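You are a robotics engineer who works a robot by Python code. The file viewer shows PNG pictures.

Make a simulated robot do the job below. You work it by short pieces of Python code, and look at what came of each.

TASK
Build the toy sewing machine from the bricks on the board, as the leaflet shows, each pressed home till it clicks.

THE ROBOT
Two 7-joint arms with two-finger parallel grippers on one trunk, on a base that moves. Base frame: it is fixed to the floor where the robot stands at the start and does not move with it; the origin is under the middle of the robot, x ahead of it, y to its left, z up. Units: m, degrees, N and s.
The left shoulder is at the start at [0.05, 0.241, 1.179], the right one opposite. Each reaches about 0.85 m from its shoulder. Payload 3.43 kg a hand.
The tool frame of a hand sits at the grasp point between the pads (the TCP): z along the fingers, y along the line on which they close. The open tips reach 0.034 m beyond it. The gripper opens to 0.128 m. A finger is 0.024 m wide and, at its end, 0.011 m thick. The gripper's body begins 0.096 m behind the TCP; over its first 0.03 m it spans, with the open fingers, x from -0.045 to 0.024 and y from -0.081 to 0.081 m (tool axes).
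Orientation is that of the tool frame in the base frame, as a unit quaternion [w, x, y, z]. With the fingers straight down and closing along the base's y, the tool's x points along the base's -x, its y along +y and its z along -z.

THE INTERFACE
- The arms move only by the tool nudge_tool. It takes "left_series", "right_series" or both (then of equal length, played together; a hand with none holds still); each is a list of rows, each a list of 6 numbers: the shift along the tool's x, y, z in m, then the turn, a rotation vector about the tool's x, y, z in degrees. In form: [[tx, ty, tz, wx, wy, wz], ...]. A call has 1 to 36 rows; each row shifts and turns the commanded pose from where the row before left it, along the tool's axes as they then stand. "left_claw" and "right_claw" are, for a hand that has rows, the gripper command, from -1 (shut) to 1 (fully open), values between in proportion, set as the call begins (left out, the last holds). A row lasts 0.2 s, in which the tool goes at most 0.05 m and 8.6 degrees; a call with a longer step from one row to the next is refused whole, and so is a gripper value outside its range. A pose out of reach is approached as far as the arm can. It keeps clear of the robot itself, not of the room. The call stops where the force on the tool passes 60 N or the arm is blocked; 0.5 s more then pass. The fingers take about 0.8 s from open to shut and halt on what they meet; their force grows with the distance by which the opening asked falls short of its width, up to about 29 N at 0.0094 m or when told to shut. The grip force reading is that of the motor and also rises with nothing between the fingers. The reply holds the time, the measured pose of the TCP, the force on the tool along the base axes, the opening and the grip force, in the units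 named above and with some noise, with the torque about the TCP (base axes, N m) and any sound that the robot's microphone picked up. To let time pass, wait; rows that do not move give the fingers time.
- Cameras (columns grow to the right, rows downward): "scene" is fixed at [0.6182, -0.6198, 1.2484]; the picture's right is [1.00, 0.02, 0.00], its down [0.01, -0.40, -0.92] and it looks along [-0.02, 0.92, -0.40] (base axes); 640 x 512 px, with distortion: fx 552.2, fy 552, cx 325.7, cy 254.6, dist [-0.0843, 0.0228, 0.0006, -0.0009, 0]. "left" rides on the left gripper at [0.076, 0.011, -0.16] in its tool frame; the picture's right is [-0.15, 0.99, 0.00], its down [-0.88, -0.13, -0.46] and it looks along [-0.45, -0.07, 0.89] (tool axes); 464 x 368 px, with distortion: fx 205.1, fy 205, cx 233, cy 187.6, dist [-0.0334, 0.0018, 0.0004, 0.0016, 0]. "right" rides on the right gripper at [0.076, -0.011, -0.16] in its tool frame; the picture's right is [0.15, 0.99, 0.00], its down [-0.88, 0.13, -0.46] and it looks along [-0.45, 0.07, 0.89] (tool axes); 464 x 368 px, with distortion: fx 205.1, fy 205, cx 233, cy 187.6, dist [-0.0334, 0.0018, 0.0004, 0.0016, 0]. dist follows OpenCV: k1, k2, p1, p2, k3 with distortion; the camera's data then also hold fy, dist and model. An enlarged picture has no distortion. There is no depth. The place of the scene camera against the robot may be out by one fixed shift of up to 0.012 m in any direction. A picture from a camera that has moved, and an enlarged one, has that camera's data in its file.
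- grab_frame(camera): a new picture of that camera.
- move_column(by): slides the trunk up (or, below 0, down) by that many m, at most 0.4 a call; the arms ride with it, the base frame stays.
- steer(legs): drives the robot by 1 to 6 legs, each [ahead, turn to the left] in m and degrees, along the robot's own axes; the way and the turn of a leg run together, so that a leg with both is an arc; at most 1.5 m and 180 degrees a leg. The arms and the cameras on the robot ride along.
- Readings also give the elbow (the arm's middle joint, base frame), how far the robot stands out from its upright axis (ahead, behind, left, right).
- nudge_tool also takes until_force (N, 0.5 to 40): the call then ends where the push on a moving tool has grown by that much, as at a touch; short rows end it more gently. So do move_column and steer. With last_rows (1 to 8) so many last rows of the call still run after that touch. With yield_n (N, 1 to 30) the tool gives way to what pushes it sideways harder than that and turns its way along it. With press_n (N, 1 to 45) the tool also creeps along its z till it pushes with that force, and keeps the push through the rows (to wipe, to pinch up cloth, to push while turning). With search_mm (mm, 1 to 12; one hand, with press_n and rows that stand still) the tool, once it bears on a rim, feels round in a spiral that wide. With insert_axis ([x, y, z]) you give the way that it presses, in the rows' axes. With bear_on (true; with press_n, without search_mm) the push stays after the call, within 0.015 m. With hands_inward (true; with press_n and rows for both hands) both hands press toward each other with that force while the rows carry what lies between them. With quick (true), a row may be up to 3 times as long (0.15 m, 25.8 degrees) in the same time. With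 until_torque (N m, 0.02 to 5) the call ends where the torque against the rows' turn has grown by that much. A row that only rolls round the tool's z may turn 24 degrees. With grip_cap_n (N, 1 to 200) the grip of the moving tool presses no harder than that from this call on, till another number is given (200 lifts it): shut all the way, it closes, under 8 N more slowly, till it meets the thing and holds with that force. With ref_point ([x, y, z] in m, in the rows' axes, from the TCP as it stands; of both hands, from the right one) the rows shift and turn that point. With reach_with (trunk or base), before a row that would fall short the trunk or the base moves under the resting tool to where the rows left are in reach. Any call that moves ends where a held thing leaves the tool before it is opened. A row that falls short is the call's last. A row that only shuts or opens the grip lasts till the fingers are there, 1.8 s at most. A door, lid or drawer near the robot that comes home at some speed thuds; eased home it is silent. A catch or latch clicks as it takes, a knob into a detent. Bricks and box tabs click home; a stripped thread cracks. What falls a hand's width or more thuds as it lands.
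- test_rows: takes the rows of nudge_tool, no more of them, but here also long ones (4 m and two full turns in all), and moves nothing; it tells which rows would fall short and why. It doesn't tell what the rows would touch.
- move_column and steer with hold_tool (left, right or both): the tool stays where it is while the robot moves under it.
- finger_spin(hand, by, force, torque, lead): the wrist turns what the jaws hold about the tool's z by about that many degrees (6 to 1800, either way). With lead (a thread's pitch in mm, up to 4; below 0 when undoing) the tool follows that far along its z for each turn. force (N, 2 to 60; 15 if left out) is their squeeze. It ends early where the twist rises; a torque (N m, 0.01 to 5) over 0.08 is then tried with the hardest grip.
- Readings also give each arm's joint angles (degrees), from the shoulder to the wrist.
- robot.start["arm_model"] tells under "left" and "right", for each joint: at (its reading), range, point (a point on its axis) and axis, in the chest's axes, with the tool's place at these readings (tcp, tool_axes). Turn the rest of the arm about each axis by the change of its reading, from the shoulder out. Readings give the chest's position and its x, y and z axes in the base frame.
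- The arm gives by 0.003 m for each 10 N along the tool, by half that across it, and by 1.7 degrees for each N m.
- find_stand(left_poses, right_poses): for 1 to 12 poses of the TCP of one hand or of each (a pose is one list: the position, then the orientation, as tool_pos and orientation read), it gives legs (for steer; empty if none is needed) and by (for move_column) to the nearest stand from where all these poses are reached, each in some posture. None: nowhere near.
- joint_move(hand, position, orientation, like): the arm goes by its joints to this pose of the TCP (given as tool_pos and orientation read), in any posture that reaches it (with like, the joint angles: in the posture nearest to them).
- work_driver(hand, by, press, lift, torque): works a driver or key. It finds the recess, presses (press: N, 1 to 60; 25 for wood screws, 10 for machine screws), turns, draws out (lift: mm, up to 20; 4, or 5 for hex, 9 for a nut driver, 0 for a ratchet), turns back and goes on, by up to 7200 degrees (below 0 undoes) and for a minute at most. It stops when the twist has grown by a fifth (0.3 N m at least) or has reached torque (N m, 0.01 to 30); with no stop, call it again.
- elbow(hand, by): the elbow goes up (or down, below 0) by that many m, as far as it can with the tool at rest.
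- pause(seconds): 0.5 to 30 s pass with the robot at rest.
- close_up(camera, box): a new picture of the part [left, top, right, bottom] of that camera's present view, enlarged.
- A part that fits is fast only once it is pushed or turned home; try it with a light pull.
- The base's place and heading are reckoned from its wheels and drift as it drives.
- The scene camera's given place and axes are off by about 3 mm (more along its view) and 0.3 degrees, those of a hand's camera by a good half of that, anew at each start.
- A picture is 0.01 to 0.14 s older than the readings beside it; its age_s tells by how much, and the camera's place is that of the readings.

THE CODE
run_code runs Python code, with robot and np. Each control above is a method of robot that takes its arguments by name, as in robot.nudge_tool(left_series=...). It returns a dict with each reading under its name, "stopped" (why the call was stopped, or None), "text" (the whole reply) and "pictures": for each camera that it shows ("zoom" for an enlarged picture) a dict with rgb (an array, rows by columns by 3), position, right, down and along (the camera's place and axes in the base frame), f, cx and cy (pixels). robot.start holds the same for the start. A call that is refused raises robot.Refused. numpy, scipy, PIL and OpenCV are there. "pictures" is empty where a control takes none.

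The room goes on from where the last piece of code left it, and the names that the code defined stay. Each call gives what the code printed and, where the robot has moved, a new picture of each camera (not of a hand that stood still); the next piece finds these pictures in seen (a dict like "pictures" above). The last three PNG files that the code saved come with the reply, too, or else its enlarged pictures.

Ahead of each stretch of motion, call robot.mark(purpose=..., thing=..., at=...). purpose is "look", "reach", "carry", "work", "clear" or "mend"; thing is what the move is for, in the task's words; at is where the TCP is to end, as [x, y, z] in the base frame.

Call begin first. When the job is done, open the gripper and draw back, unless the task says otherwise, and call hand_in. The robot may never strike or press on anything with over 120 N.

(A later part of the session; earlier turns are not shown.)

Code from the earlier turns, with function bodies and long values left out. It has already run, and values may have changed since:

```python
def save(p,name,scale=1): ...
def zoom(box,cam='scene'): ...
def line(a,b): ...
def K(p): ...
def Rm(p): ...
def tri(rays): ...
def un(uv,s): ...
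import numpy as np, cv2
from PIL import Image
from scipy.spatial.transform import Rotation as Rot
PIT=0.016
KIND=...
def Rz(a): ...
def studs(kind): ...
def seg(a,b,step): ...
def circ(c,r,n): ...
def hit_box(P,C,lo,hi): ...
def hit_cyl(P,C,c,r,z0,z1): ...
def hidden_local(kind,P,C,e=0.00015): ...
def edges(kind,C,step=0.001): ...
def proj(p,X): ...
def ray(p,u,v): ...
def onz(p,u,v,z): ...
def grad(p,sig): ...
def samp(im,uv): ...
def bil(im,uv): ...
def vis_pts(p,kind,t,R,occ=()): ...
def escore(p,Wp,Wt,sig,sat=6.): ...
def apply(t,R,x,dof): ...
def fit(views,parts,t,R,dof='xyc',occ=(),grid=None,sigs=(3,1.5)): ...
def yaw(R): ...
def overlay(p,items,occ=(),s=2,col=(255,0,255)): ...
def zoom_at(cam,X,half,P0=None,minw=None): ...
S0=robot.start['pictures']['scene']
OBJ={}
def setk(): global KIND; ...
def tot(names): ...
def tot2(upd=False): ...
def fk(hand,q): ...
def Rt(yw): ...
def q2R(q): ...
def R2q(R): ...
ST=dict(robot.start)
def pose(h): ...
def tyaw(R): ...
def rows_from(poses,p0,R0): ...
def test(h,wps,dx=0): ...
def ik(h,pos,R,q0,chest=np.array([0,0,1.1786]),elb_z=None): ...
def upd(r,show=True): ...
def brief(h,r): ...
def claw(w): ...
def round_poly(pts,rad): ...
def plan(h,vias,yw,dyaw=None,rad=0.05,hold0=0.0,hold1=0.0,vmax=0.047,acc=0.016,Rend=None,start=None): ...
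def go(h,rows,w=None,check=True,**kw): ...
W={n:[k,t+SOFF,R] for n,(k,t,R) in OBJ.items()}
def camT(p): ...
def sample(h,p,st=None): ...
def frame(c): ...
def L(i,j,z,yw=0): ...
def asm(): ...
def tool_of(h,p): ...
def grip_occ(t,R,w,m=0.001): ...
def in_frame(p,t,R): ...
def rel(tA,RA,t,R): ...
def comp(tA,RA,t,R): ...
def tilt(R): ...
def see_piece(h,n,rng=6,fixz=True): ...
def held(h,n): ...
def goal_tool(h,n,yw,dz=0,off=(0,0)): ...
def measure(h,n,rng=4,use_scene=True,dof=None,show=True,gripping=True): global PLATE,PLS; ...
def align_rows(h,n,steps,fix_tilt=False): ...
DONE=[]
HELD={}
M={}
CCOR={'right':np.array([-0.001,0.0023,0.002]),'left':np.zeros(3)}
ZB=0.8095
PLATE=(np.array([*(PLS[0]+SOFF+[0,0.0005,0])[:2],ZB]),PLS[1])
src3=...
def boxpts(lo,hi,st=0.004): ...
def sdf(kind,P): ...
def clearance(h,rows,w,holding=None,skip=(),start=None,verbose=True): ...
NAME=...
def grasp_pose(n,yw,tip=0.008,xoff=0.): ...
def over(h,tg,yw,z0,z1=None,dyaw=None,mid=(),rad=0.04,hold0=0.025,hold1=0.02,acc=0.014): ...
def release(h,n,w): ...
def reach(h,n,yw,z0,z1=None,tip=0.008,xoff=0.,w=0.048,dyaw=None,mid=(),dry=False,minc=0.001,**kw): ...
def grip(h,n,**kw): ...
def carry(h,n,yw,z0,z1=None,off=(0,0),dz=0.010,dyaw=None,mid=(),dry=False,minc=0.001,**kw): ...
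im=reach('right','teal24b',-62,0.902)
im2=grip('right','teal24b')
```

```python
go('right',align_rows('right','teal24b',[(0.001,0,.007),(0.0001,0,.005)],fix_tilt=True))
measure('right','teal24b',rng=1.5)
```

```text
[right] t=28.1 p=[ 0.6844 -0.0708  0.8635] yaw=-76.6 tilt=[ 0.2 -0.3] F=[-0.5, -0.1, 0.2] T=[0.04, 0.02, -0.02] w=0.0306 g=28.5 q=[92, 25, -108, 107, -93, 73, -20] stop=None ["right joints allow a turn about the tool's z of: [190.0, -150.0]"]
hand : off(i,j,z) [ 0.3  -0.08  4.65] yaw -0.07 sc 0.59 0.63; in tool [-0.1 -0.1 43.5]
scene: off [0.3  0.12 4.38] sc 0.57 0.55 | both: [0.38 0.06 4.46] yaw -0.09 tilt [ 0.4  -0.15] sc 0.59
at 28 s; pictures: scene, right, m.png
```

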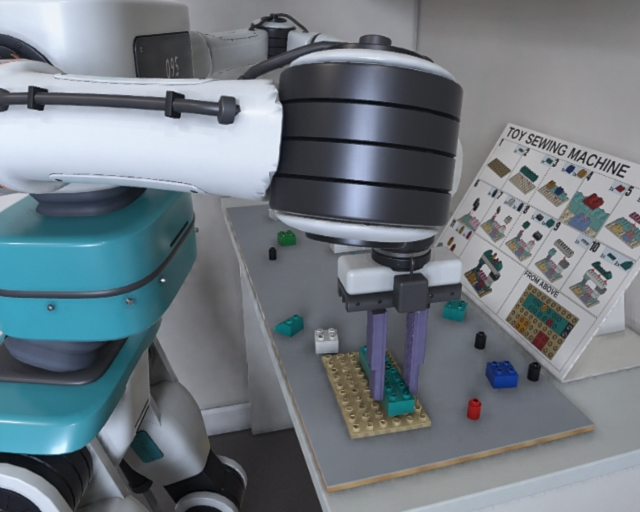

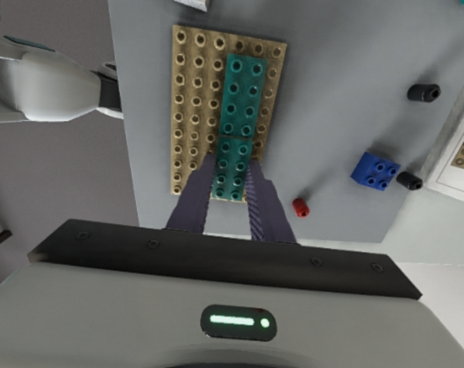

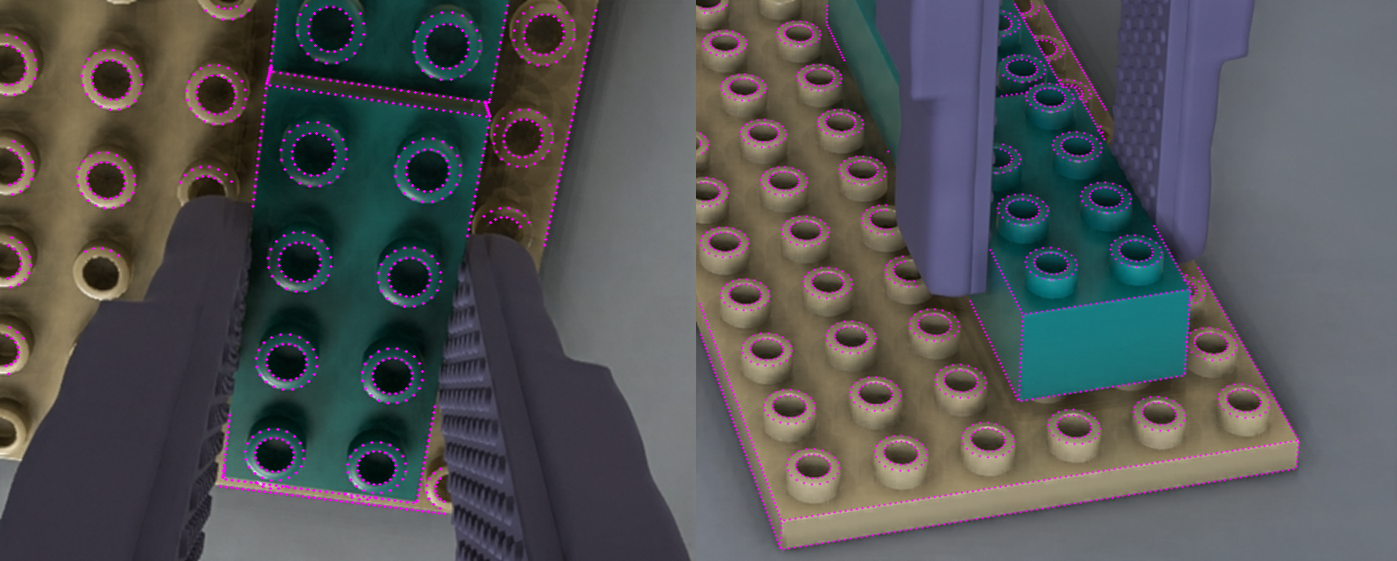

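```python
robot.mark(purpose='work',thing='teal 2x4 brick',at=goal_tool('right','teal24b',-76)[0].tolist())
r=go('right',[[0]*6]*6,check=False,press_n=30)
measure('right','teal24b',rng=1.5)
```

```text
[right] t=29.5 p=[ 0.686  -0.0716  0.8583] yaw=-76.6 tilt=[ 0.  -0.3] F=[-3.3, -4.9, 27.8] T=[-0.12, 0.13, 0.01] w=0.0306 g=29.5 q=[91, 24, -108, 106, -94, 73, -21] stop=None ["right joints allow a turn about the tool's z of: [190.0, -150.0]", 'heard: click']
hand : off(i,j,z) [ 0.15  0.11 -0.32] yaw -0.06 sc 0.57 0.63; in tool [-0.6 -0.1 43.1]
scene: off [ 0.15 -0.03  0.06] sc 0.55 0.55 | both: [-0.15  0.05  0.04] yaw -0.10 tilt [0.   0.13] sc 0.58
at 30 s; pictures: scene, right, m.png
```

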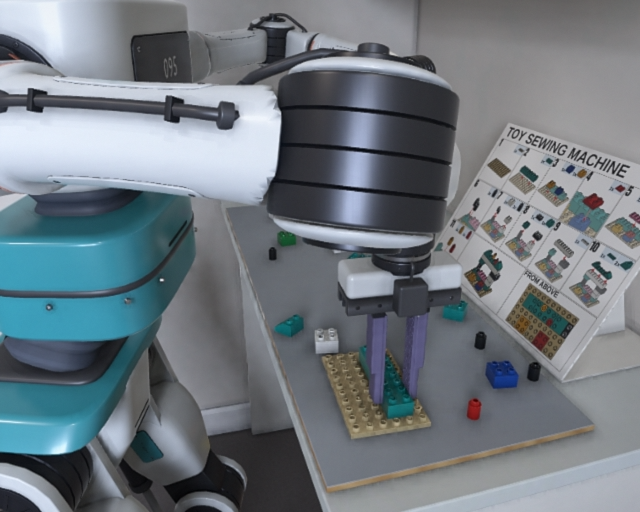

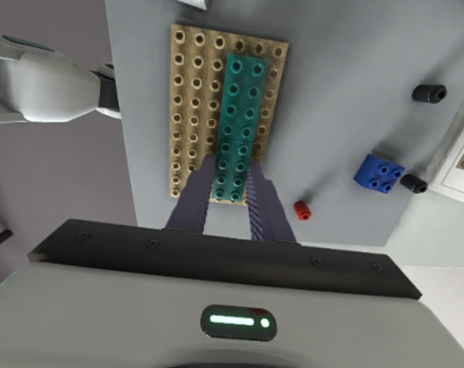

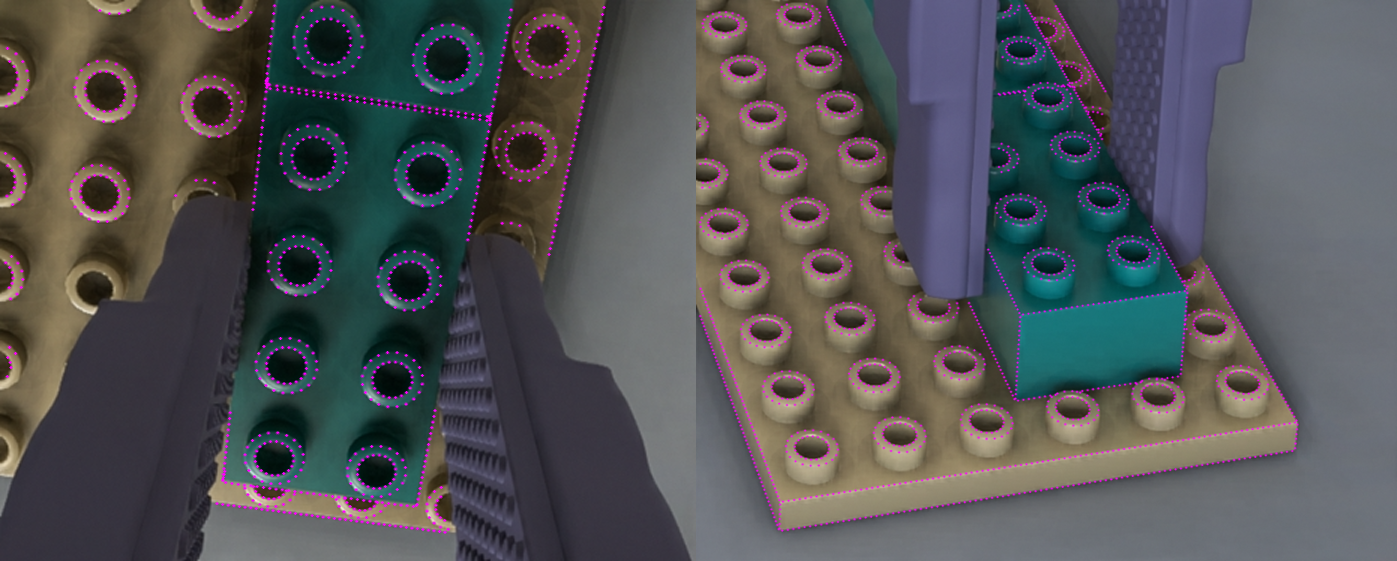

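```python
def unload(h,keep=2.):
    f=ST[h+'_contact_force'][2]
    if f>keep+2: go(h,[[0,0,-(f-keep)*0.0003,0,0,0]],check=False)
unload('right')
release('right','teal24b',0.048)
im=see_piece('right','blue')
reach('right','blue',5,0.902,dry=True)
Image.fromarray(im).save('a.png')
```

```text
[right] t=30.1 p=[ 0.6864 -0.0714  0.8583] yaw=-76.6 tilt=[ 0.  -0.3] F=[-0.9, -1.0, 11.4] T=[-0.26, 0.01, -0.09] w=0.0306 g=28.9 q=[91, 24, -108, 106, -94, 73, -21] stop=None ["right joints allow a turn about the tool's z of: [190.0, -150.0]"]
[right] t=31.2 p=[ 0.6866 -0.0713  0.8581] yaw=-76.6 tilt=[-0.2 -0.4] F=[0.2, 0.2, -0.2] T=[-0.01, 0.01, -0.01] w=0.0483 g=0.0 q=[91, 24, -108, 106, -94, 73, -21] stop=None ["right joints allow a turn about the tool's z of: [190.0, -150.0]"]
see blue: moved [ 0.1 -0.6  0. ] dyaw -0.1 zfree 0.8087 sc 0.60
reach blue [ 0.8324 -0.0223  0.8515] 5.5 15 rows
  clear: [('fing-base', np.float64(6.5), '1/15'), ('fing-teal24b', np.float64(7.3), '1/15'), ('fing-blue', np.float64(8.2), '14/15')]
every row is in reach
at 31 s; pictures: scene, right, a.png
```

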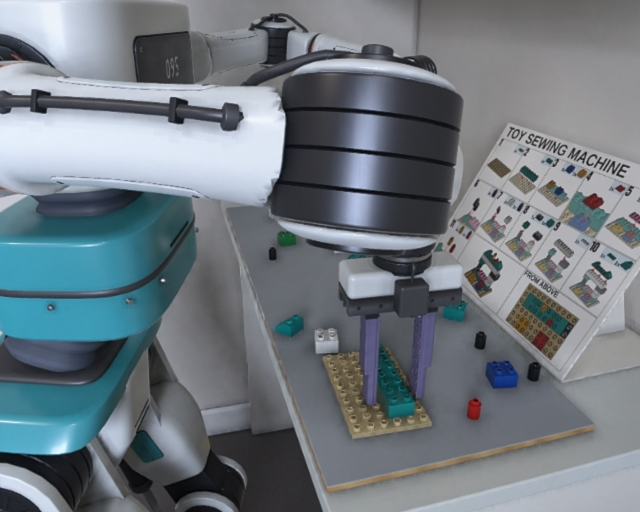

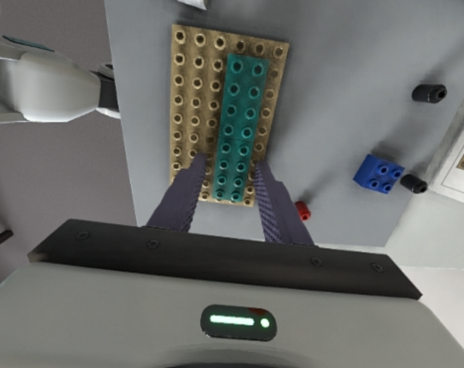

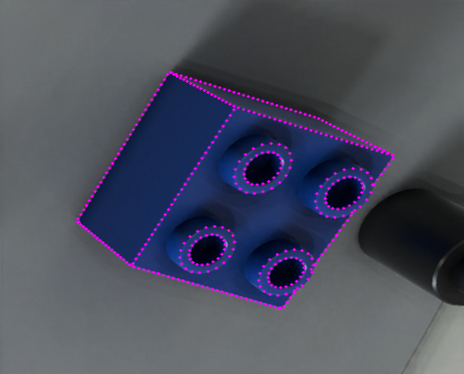

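```python
im=reach('right','blue',5,0.902)
im2=grip('right','blue')
Image.fromarray(np.hstack([im,im2])).save('a.png')
carry('right','blue',14,0.905,0.915,dz=0.009)
```

```text
reach blue [ 0.8324 -0.0223  0.8515] 5.5 15 rows
  clear: [('fing-base', np.float64(6.5), '1/15'), ('fing-teal24b', np.float64(7.3), '1/15'), ('fing-blue', np.float64(8.2), '14/15')]
[right] t=34.5 p=[ 0.8313 -0.0228  0.8456] yaw=5.6 tilt=[0. 0.] F=[-0.5, 0.7, 0.1] T=[0.0, 0.01, -0.02] w=0.0483 g=0.0 q=[85, 6, -102, 60, -88, 77, -130] stop=None ["right joints allow a turn about the tool's z of: [300.0, -40.0]"]
see blue: moved [-0.2  1.   0. ] dyaw 0.3 zfree 0.8066 sc 0.60
[right] t=35.5 p=[ 0.8313 -0.0228  0.8459] yaw=5.6 tilt=[0.1 0. ] F=[-0.1, -0.5, -0.3] T=[0.0, 0.01, -0.03] w=0.0308 g=28.6 q=[85, 6, -102, 61, -88, 77, -130] stop=None ["right joints allow a turn about the tool's z of: [300.0, -40.0]"]
held blue: in tool [-2.4 -0.1 38.6] yaw 0.2 sc 0.61
carry blue [ 0.6368 -0.0841  0.8631] 13.4 10 rows
  clear: [('held-base', np.float64(4.5), '10/10'), ('fing-base', np.float64(9.1), '10/10')]
[right] t=38.0 p=[ 0.6363 -0.0842  0.8632] yaw=13.1 tilt=[0.1 0.2] F=[-0.2, 0.3, 0.1] T=[-0.01, 0.0, 0.02] w=0.0308 g=28.5 q=[91, 29, -107, 119, -97, 75, -102] stop=None ["right joints allow a turn about the tool's z of: [280.0, -70.0]"]
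hand : off(i,j,z) [ 0.37 -1.4   9.97] yaw -0.08 sc 0.55 0.55; in tool [-2.6  0.1 38.9]
  plate moved in scene by [1.2 0.4 0. ] -0.03
scene: off [ 0.37 -1.58 10.05] sc 0.63 0.53 | both: [ 0.53 -1.53 10.26] yaw -0.37 tilt [0.07 0.05] sc 0.58
at 38 s; pictures: scene, right, a.png, m.png
```

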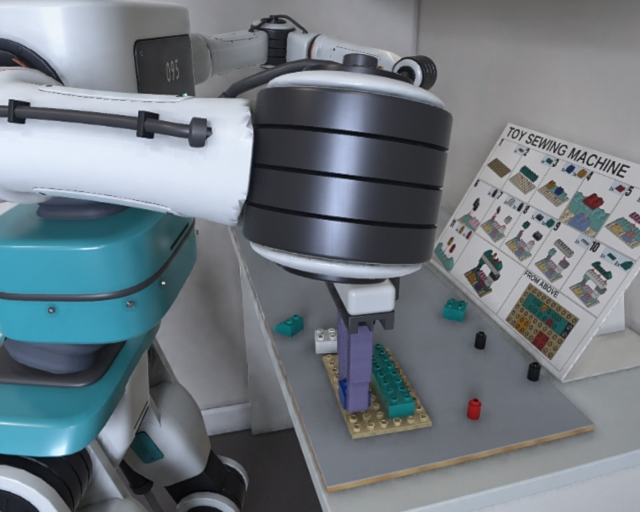

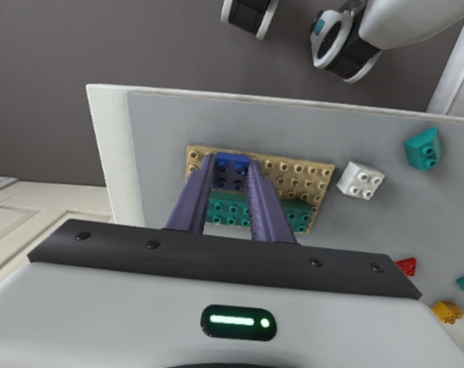

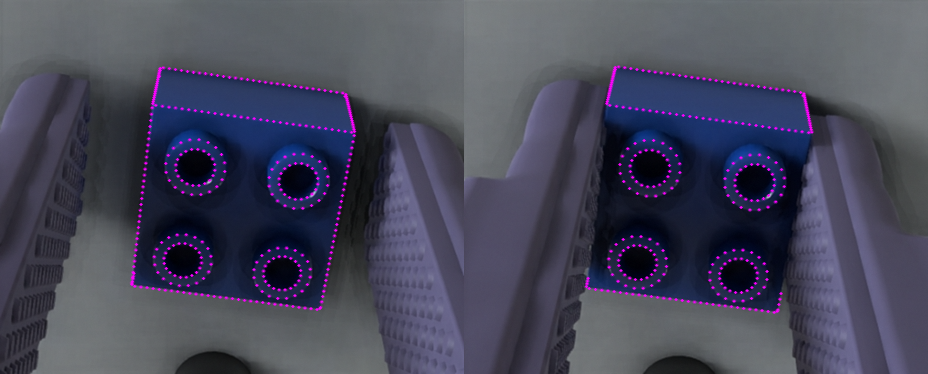

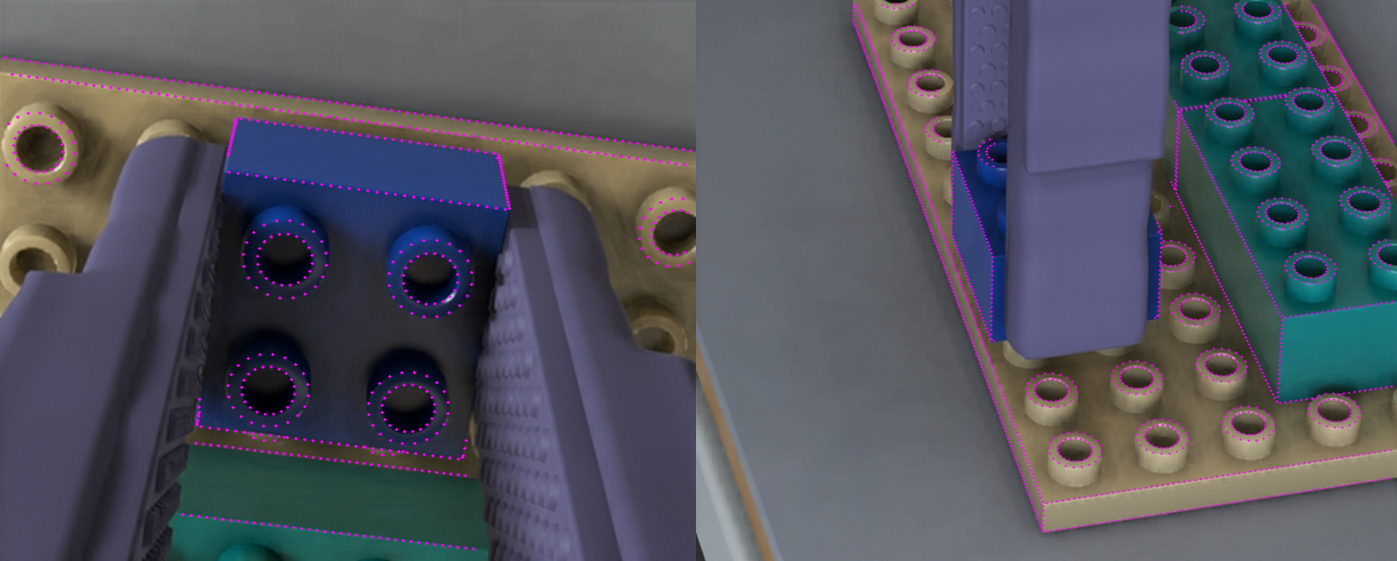

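```python
def unload(h,keep=1.5):
    f=ST[h+'_contact_force'][2]
    if f>keep+2: go(h,[[0,0,-(f-keep)*0.00045,0,0,0]],check=False)
def align(h,n,steps=((0,0,.007),(0,0,.005)),fix_tilt=False,**kw):
    go(h,align_rows(h,n,steps,fix_tilt));measure(h,n,rng=1.5,**kw)
def press(h,n,f=20,rows=5,**kw):
    robot.mark(purpose='work',thing=NAME[n],at=goal_tool(h,n,tyaw(pose(h)[1]))[0].tolist())
    r=go(h,[[0]*6]*rows,check=False,press_n=f,**kw);measure(h,n,rng=1.5)
    return 'click' in r['text']
align('right','blue')
if np.abs(M['right']['off'][:2]).max()<0.0008: print(press('right','blue',20))
```

```text
[right] t=38.7 p=[ 0.639  -0.0832  0.8579] yaw=13.7 tilt=[0.1 0.4] F=[0.5, -0.3, -0.7] T=[0.01, -0.01, -0.01] w=0.0308 g=28.9 q=[91, 29, -108, 118, -98, 74, -103] stop=None ["right joints allow a turn about the tool's z of: [280.0, -70.0]"]
hand : off(i,j,z) [0.26 0.4  4.82] yaw 0.56 sc 0.55 0.56; in tool [-2.5  0.1 39. ]
scene: off [0.26 0.08 5.17] sc 0.62 0.54 | both: [0.41 0.15 5.3 ] yaw 0.23 tilt [-0.01 -0.  ] sc 0.57
[right] t=39.9 p=[ 0.6389 -0.0834  0.853 ] yaw=13.6 tilt=[ 0.  -0.1] F=[-2.4, -3.2, 19.0] T=[-0.23, 0.12, -0.04] w=0.0308 g=28.9 q=[90, 28, -108, 118, -98, 74, -103] stop=None ["right joints allow a turn about the tool's z of: [280.0, -70.0]"]
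hand : off(i,j,z) [-0.19  0.22  0.42] yaw 0.02 sc 0.54 0.56; in tool [-2.4  0.1 38.8]
  plate moved in scene by [-0.3 -0.6  0. ] 0.06
scene: off [-0.19  0.07  0.39] sc 0.63 0.54 | both: [-0.32  0.12  0.57] yaw 0.11 tilt [0.01 0.02] sc 0.57
False
at 40 s; pictures: scene, right, m.png
```

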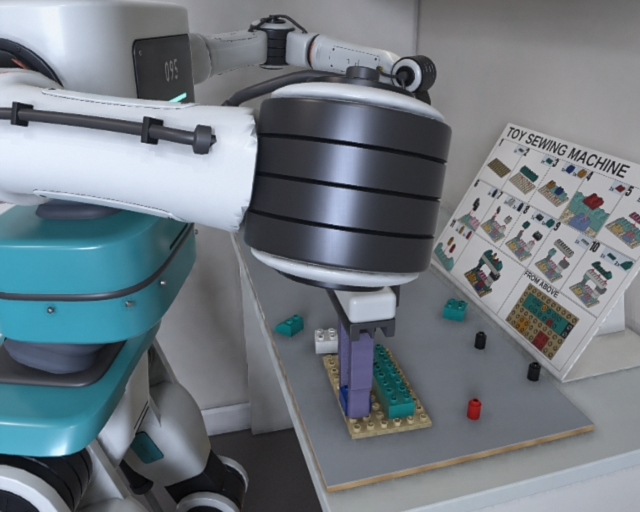

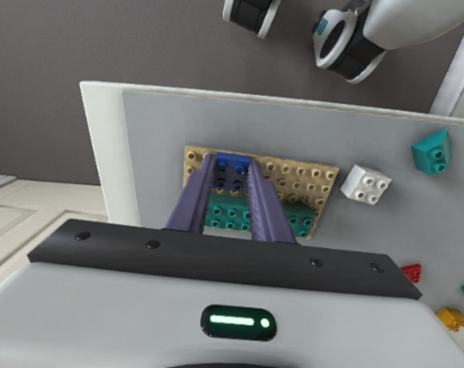

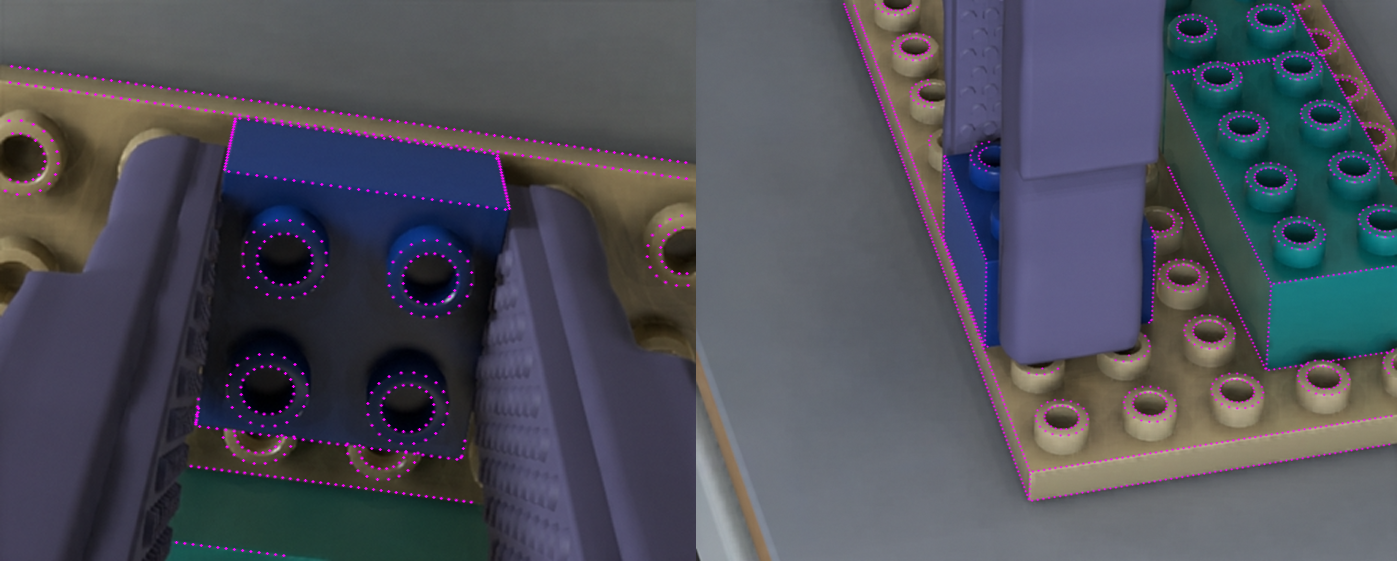

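```python
robot.mark(purpose='mend',thing=NAME['blue'],at=(pose('right')[0]+[0,0,.005]).tolist())
unload('right')
go('right',[[0]*6],w=0.038,check=False)
go('right',[[0,0,-0.005,0,0,0]],check=False)
go('right',[[0]*6],w=0,check=False)
HELD['right']=(HELD['right'][0]+[0,0,.0045],HELD['right'][1])
print(press('right','blue',20))
```

```text
[right] t=40.5 p=[ 0.639  -0.0833  0.853 ] yaw=13.6 tilt=[ 0.  -0.1] F=[1.3, 0.2, 2.9] T=[-0.03, 0.04, -0.01] w=0.0308 g=29.7 q=[90, 28, -108, 118, -98, 74, -103] stop=None ["right joints allow a turn about the tool's z of: [280.0, -70.0]"]
[right] t=41.3 p=[ 0.639  -0.0832  0.853 ] yaw=13.6 tilt=[-0.1 -0.1] F=[-0.2, 0.7, 2.8] T=[-0.03, 0.03, 0.04] w=0.0381 g=1.3 q=[90, 28, -108, 118, -98, 74, -103] stop=None ["right joints allow a turn about the tool's z of: [280.0, -70.0]"]
[right] t=41.9 p=[ 0.6371 -0.0821  0.8578] yaw=13.6 tilt=[-0.1 -0.1] F=[-0.3, 0.2, 0.2] T=[0.01, -0.01, -0.01] w=0.0378 g=0.0 q=[91, 28, -107, 118, -98, 75, -103] stop=None ["right joints allow a turn about the tool's z of: [280.0, -70.0]"]
[right] t=42.7 p=[ 0.6374 -0.0822  0.8579] yaw=13.6 tilt=[-0.1 -0.1] F=[0.1, 0.8, -0.3] T=[0.0, 0.02, -0.02] w=0.0302 g=29.0 q=[91, 28, -107, 118, -98, 75, -103] stop=None ["right joints allow a turn about the tool's z of: [280.0, -70.0]"]
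[right] t=43.9 p=[ 0.6374 -0.0828  0.8574] yaw=13.6 tilt=[ 0.  -0.1] F=[-1.9, -3.7, 20.1] T=[-0.06, 0.11, -0.02] w=0.0302 g=28.6 q=[91, 28, -107, 118, -98, 75, -103] stop=None ["right joints allow a turn about the tool's z of: [280.0, -70.0]", 'heard: click']
hand : off(i,j,z) [-0.33  0.45 -0.79] yaw 0.22 sc 0.54 0.57; in tool [-3.2  0.2 44.2]
  plate moved in scene by [0.3 0.3 0. ] 0.01
scene: off [-0.33  0.01 -0.16] sc 0.64 0.54 | both: [-0.29  0.13 -0.14] yaw 0.13 tilt [ 0.07 -0.09] sc 0.57
True
at 44 s; pictures: scene, right, m.png
```

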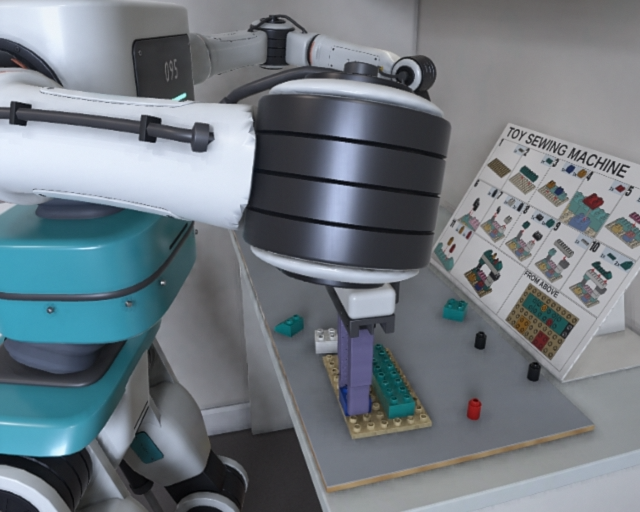

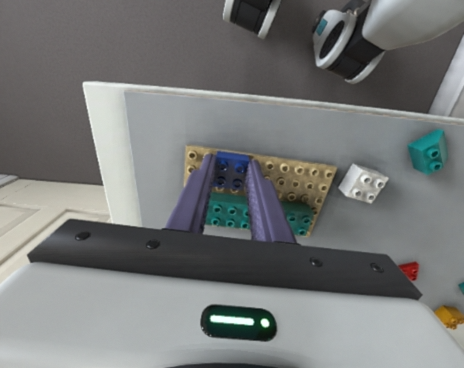

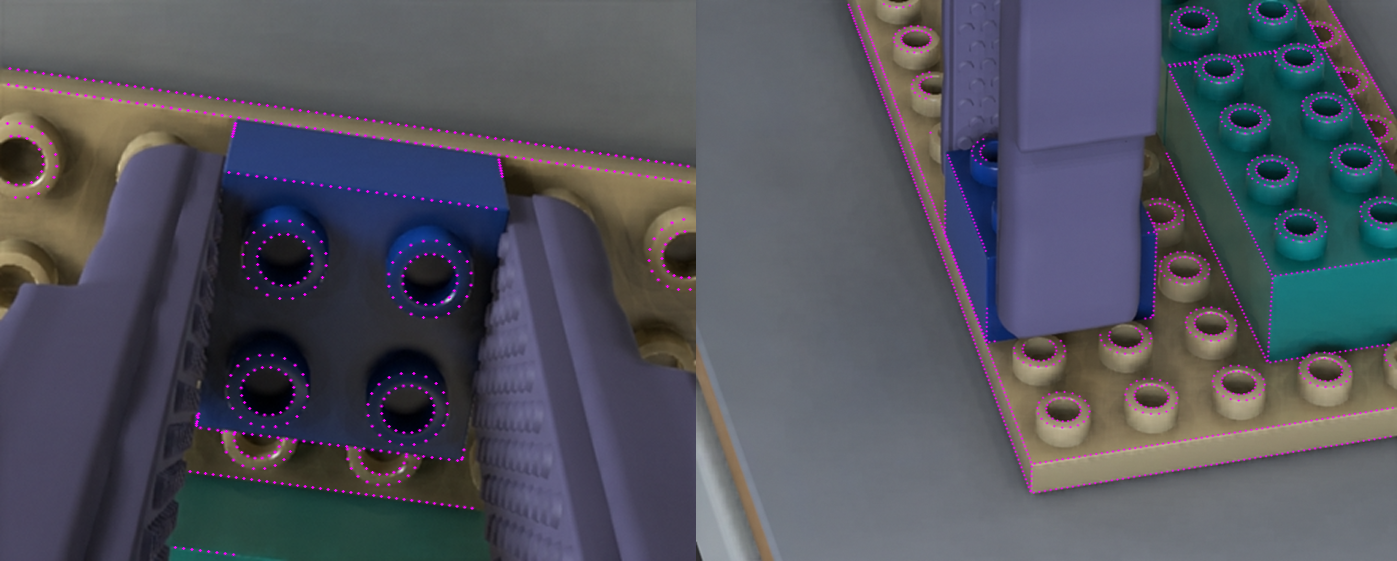

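```python
BL3=onz(S0,428,260,0.807);BR3=onz(S0,563,382,0.807);e=(BR3-BL3)/np.linalg.norm(BR3-BL3);d=ray(S0,508,123)
TL3=S0['position']+d*((BL3-S0['position'])@e)/(d@e);print('leaflet',BL3.round(3),BR3.round(3),TL3.round(3))
unload('right')
release('right','blue',0.044)
im=see_piece('left','yellow')
def both(rr,rl,wr=None,wl=None,delay_l=0,delay_r=0):
    rl=[[0.]*6]*delay_l+rl;rr=[[0.]*6]*delay_r+rr;n=max(len(rr),len(rl))
    rr=rr+[[0.]*6]*(n-len(rr));rl=rl+[[0.]*6]*(n-len(rl))
    t=robot.test_rows(left_series=rl,right_series=rr)['text']
    if 'every row is in reach' not in t: raise RuntimeError(t)
    kw={}
    if wr is not None: kw['right_claw']=claw(wr)
    if wl is not None: kw['left_claw']=claw(wl)
    r=upd(robot.nudge_tool(left_series=rl,right_series=rr,**kw),False);brief('right',r);brief('left',r)
PARK=np.array([0.875,-0.24,0.925])
p0,_=pose('right')
rr=plan('right',[[p0[0],p0[1],0.925],PARK],-76,hold0=0.03,acc=0.014);clearance('right',rr,0.044)
tg,y=grasp_pose('yellow',5);rl=plan('left',[tg+[0,0,0.045],tg],y,hold1=0.03,vmax=0.015,acc=0.006);clearance('left',rl,0.048)
print(len(rr),len(rl))
robot.mark(purpose='reach',thing=NAME['yellow'],at=tg.tolist())
both(rr,rl,wl=0.048,delay_l=max(0,len(rr)-len(rl)))
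im=see_piece('left','yellow')
Image.fromarray(im).save('a.png')
```

```text
leaflet [0.801 0.374 0.807] [ 0.923 -0.022  0.807] [0.94  0.417 1.069]
[right] t=44.5 p=[ 0.6377 -0.083   0.8575] yaw=13.6 tilt=[-0.1 -0.1] F=[-1.3, 0.8, -0.5] T=[-0.04, 0.01, 0.0] w=0.0302 g=28.7 q=[91, 28, -107, 118, -98, 75, -103] stop=None ["right joints allow a turn about the tool's z of: [280.0, -70.0]"]
[right] t=45.3 p=[ 0.6377 -0.0831  0.8576] yaw=13.7 tilt=[-0.1 -0.1] F=[-0.6, -0.3, -0.1] T=[-0.02, 0.0, 0.03] w=0.0446 g=0.0 q=[91, 28, -107, 118, -98, 75, -103] stop=None ["right joints allow a turn about the tool's z of: [280.0, -70.0]"]
see yellow: moved [ 0.4 -0.9  0. ] dyaw 0.0 zfree 0.8113 sc 0.60
  clear: [('fing-blue', np.float64(5.9), '1/15'), ('fing-base', np.float64(7.8), '1/15')]
  clear: [('fing-yellow', np.float64(8.2), '6/7')]
15 7
[right] t=48.7 p=[ 0.8759 -0.2384  0.9251] yaw=-75.9 tilt=[0.1 0.1] F=[0.1, -0.4, 0.3] T=[-0.02, 0.02, 0.0] w=0.0446 g=0.2 q=[94, 31, -101, 65, -83, 83, -71] stop=None ["left joints allow a turn about the tool's z of: [30.0, -310.0]", "right joints allow a turn about the tool's z of: [240.0, -100.0]"]
[left] t=48.7 p=[0.7551 0.366  0.8522] yaw=5.7 tilt=[-0.1  0.1] F=[0.0, 0.2, 0.2] T=[-0.02, 0.01, -0.04] w=0.0477 g=0.0 q=[92, 61, -109, 94, -90, 73, -142] stop=None ["left joints allow a turn about the tool's z of: [30.0, -310.0]", "right joints allow a turn about the tool's z of: [240.0, -100.0]"]
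see yellow: moved [-0.9  1.3  0. ] dyaw 0.2 zfree 0.8110 sc 0.60
at 49 s; pictures: scene, right, left, a.png
```

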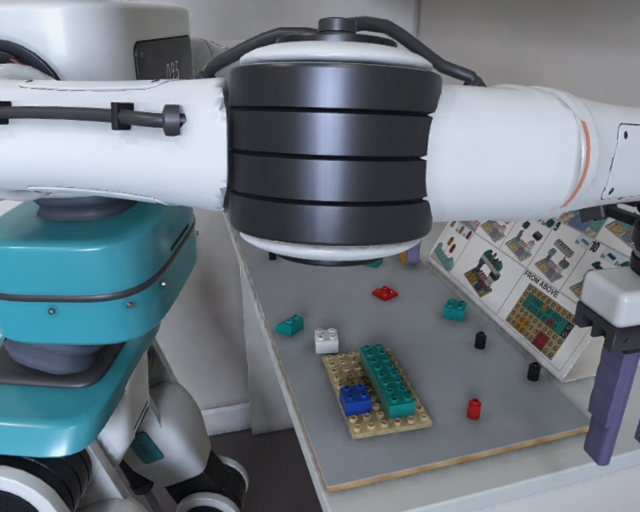

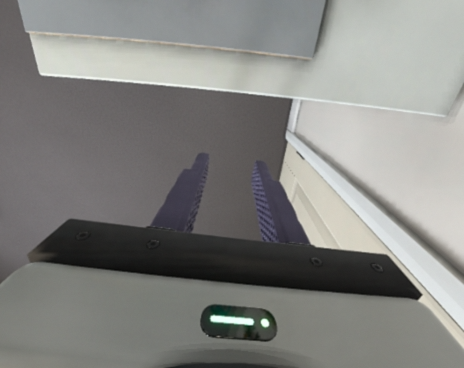

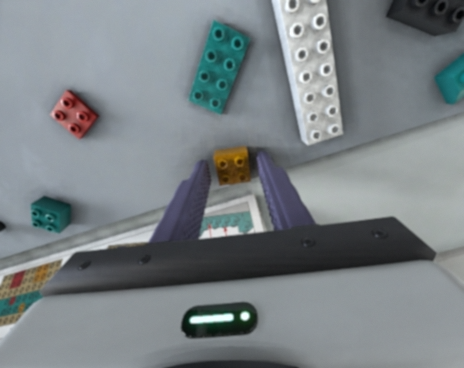

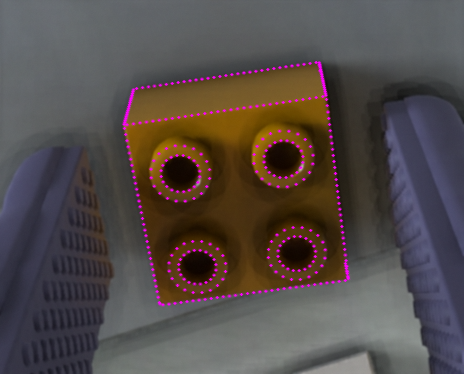

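```python
im2=grip('left','yellow')
carry('left','yellow',14,0.90,0.912,dz=0.009)
```

```text
[left] t=49.5 p=[0.755  0.3661 0.8521] yaw=5.7 tilt=[-0.1  0.1] F=[0.0, 1.3, 0.7] T=[0.01, 0.02, -0.02] w=0.0305 g=28.9 q=[92, 61, -109, 94, -90, 73, -142] stop=None ["left joints allow a turn about the tool's z of: [30.0, -310.0]"]
held yellow: in tool [ 0.3 -0.2 41.3] yaw 0.7 sc 0.57
carry yellow [ 0.6254 -0.0197  0.8642] 12.9 14 rows
  clear: [('held-base', np.float64(4.5), '14/14'), ('fing-base', np.float64(11.8), '14/14')]
[left] t=52.7 p=[ 0.6265 -0.0205  0.8657] yaw=12.4 tilt=[ 0.3 -0.2] F=[0.5, -0.4, 1.1] T=[-0.01, 0.01, -0.01] w=0.0305 g=28.9 q=[91, 9, -105, 107, -94, 75, -69] stop=None ["left joints allow a turn about the tool's z of: [100.0, -240.0]"]
hand : off(i,j,z) [1.08 0.11 6.69] yaw -0.30 sc 0.56 0.54; in tool [ 0.4 -0.5 41.7]
scene: off [ 1.08 -0.08  6.92] sc 0.58 0.54 | both: [ 1.12 -0.07  6.88] yaw -0.33 tilt [ 0.09 -0.46] sc 0.57
at 53 s; pictures: scene, left, m.png
```

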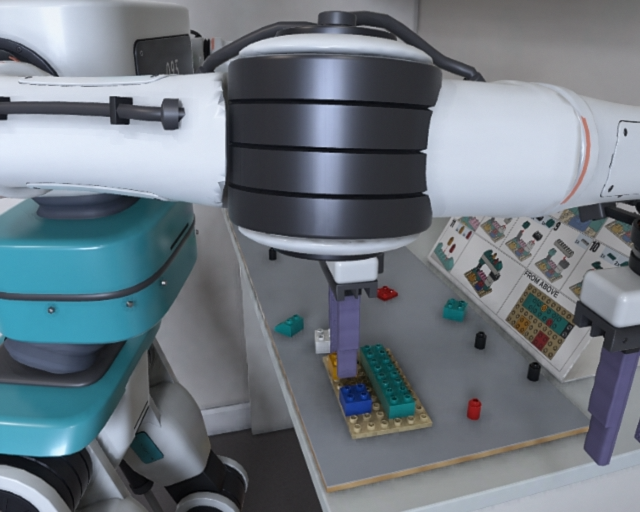

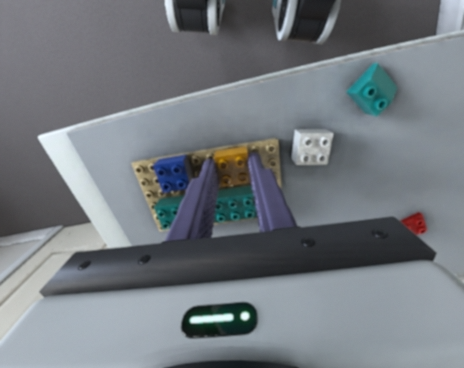

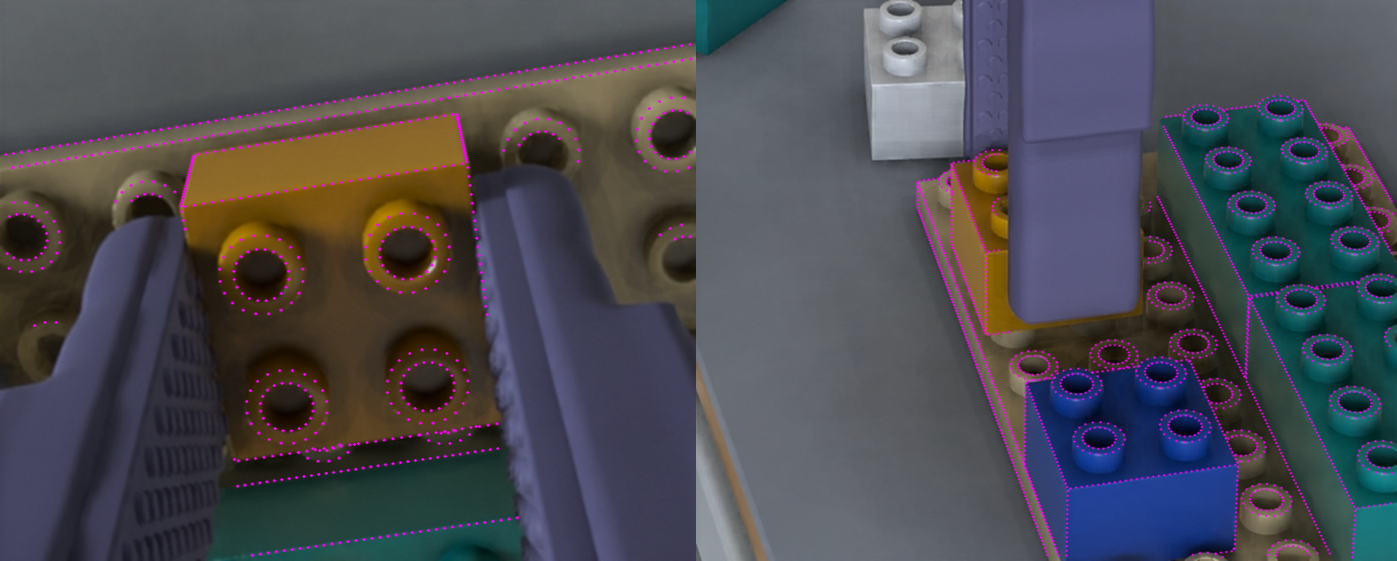

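```python
def seat(h,n,f=20,steps=((0,0,.005),),tol=0.0008,fix_tilt=False,rows=5):
    align(h,n,steps,fix_tilt)
    o=M[h]['off']
    if np.abs(o[:2]).max()>tol and o[2]>0.0042:
        align(h,n,((0.1*o[0],0.1*o[1],min(o[2],.005)),));o=M[h]['off']
    if np.abs(o[:2]).max()>tol*1.3: print('NOT PRESSED');return False
    return press(h,n,f,rows)
ok=seat('left','yellow');print(ok)
```

```text
[left] t=53.2 p=[ 0.6255 -0.0199  0.8633] yaw=13.0 tilt=[ 0.5 -0.3] F=[-0.2, 0.0, 0.2] T=[0.01, -0.02, 0.04] w=0.0305 g=28.9 q=[91, 9, -106, 107, -94, 75, -68] stop=None ["left joints allow a turn about the tool's z of: [100.0, -240.0]"]
hand : off(i,j,z) [0.24 0.28 4.46] yaw 0.18 sc 0.55 0.54; in tool [ 0.4 -0.7 42.3]
scene: off [0.24 0.01 5.07] sc 0.58 0.54 | both: [0.29 0.07 4.93] yaw 0.04 tilt [ 0.14 -0.72] sc 0.56
[left] t=54.4 p=[ 0.6258 -0.0207  0.8578] yaw=13.2 tilt=[ 0.6 -0. ] F=[0.6, 4.0, 19.6] T=[0.16, 0.07, 0.03] w=0.0305 g=28.6 q=[90, 9, -106, 107, -95, 75, -68] stop=None ["left joints allow a turn about the tool's z of: [100.0, -240.0]", 'heard: click']
hand : off(i,j,z) [ 0.23  0.23 -0.49] yaw -0.12 sc 0.55 0.55; in tool [ 0.6 -0.7 42.4]
scene: off [ 0.23 -0.06  0.1 ] sc 0.58 0.54 | both: [-0.11 -0.01  0.16] yaw 0.24 tilt [0.31 0.35] sc 0.56
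True
at 54 s; pictures: scene, left, m.png
```

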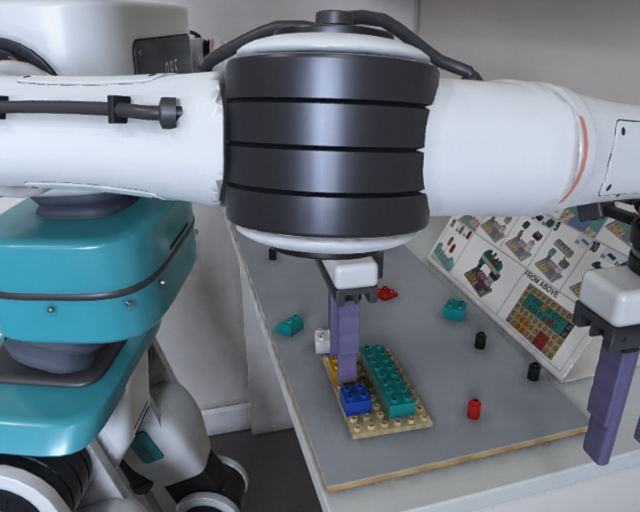

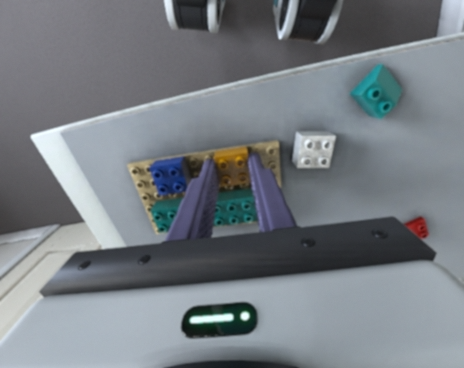

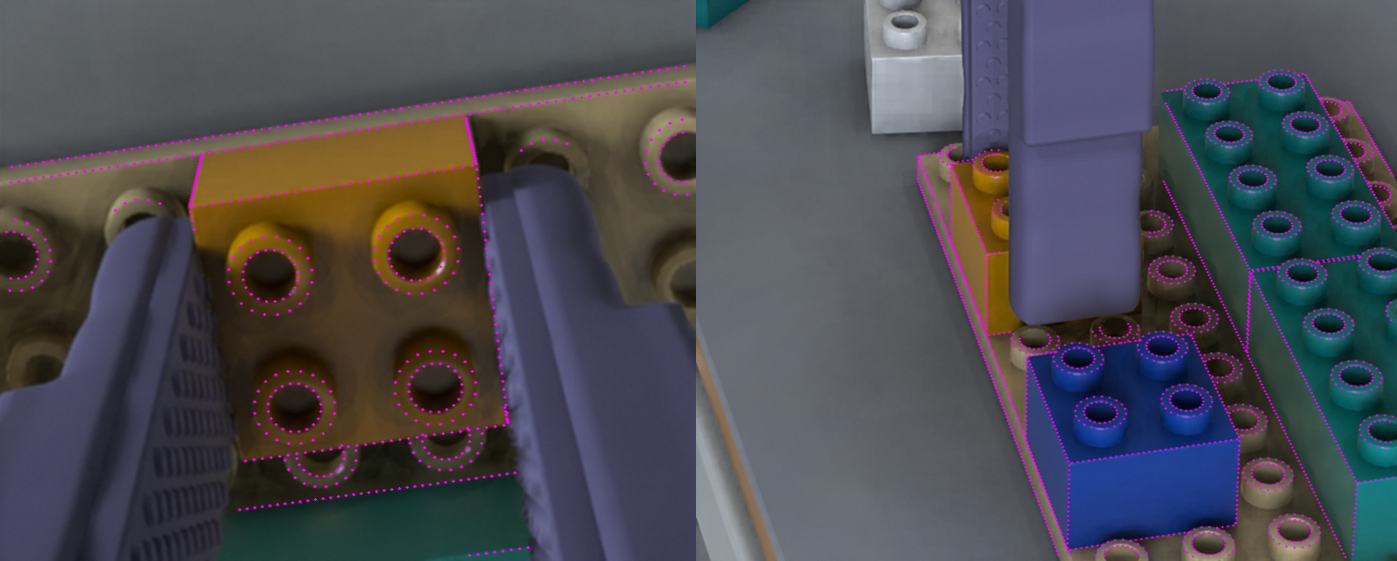

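```python
CCOR['left']=np.array([-0.0005,0.0005,0.0014]);CCOR['right']=np.array([-0.001,0.0023,0.001])
ZB=0.8087
for n in W: W[n][1][2]=ZB
PLATE=(np.array([*PLATE[0][:2],ZB]),PLATE[1])
unload('left');release('left','yellow',0.046)
im=see_piece('left','redp')
im=reach('left','redp',39,0.905,0.89,tip=0.0018,w=0.046)
Image.fromarray(im).save('a.png')
```

```text
[left] t=55.0 p=[ 0.626  -0.0207  0.8579] yaw=12.9 tilt=[ 0.4 -0.2] F=[1.2, -0.4, 0.5] T=[0.04, 0.03, -0.01] w=0.0305 g=29.2 q=[90, 9, -106, 107, -95, 74, -68] stop=None ["left joints allow a turn about the tool's z of: [100.0, -240.0]"]
[left] t=55.8 p=[ 0.6254 -0.0208  0.858 ] yaw=12.9 tilt=[ 0.4 -0.2] F=[-0.6, 0.1, 0.4] T=[-0.02, 0.0, -0.01] w=0.0455 g=0.0 q=[90, 9, -106, 107, -95, 74, -68] stop=None ["left joints allow a turn about the tool's z of: [100.0, -240.0]"]
Traceback (most recent call last):
  File "code36", line 7, in <module>
    im=see_piece('left','redp')
ValueError: need at least one array to concatenate
at 56 s; pictures: scene, left, 290_zoom.png
```

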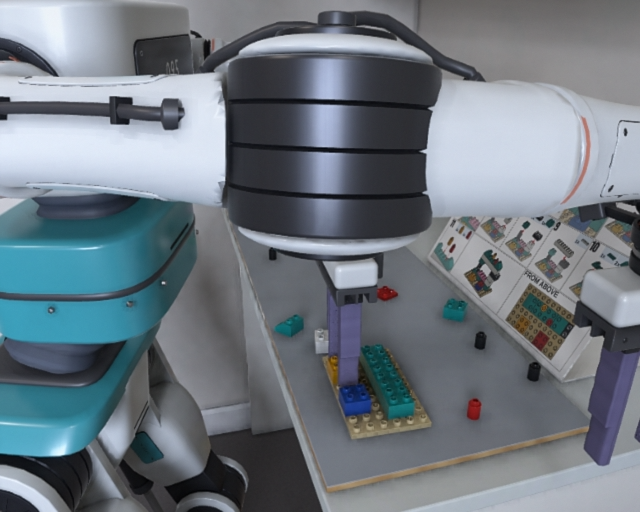

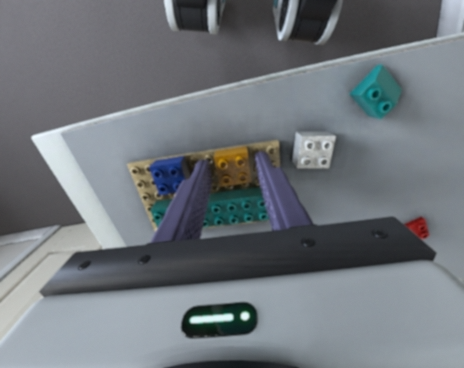

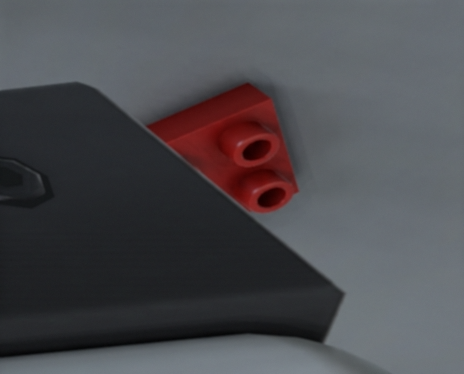

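```python
im=reach('left','redp',39,0.905,0.89,tip=0.0018,w=0.046)
Image.fromarray(im).save('a.png')
save(zoom_at('scene',OBJ['redp'][1]+[0,0,.005],0.03,S0),'b.png',1.5)
```

```text
reach redp [0.6989 0.218  0.8445] 38.9 10 rows
  clear: [('fing-yellow', np.float64(6.7), '1/10'), ('fing-base', np.float64(7.0), '1/10'), ('fing-redp', np.float64(7.2), '10/10')]
[left] t=58.3 p=[0.6968 0.2218 0.8452] yaw=38.8 tilt=[-0.4 -0. ] F=[-0.3, -0.1, 0.0] T=[-0.01, 0.0, 0.02] w=0.0455 g=0.0 q=[91, 50, -110, 112, -96, 72, -78] stop=None ["left joints allow a turn about the tool's z of: [90.0, -250.0]"]
see redp: moved [-0.6  1.   0. ] dyaw 0.2 zfree 0.8087 sc 0.59
at 58 s; pictures: scene, left, a.png, b.png
```

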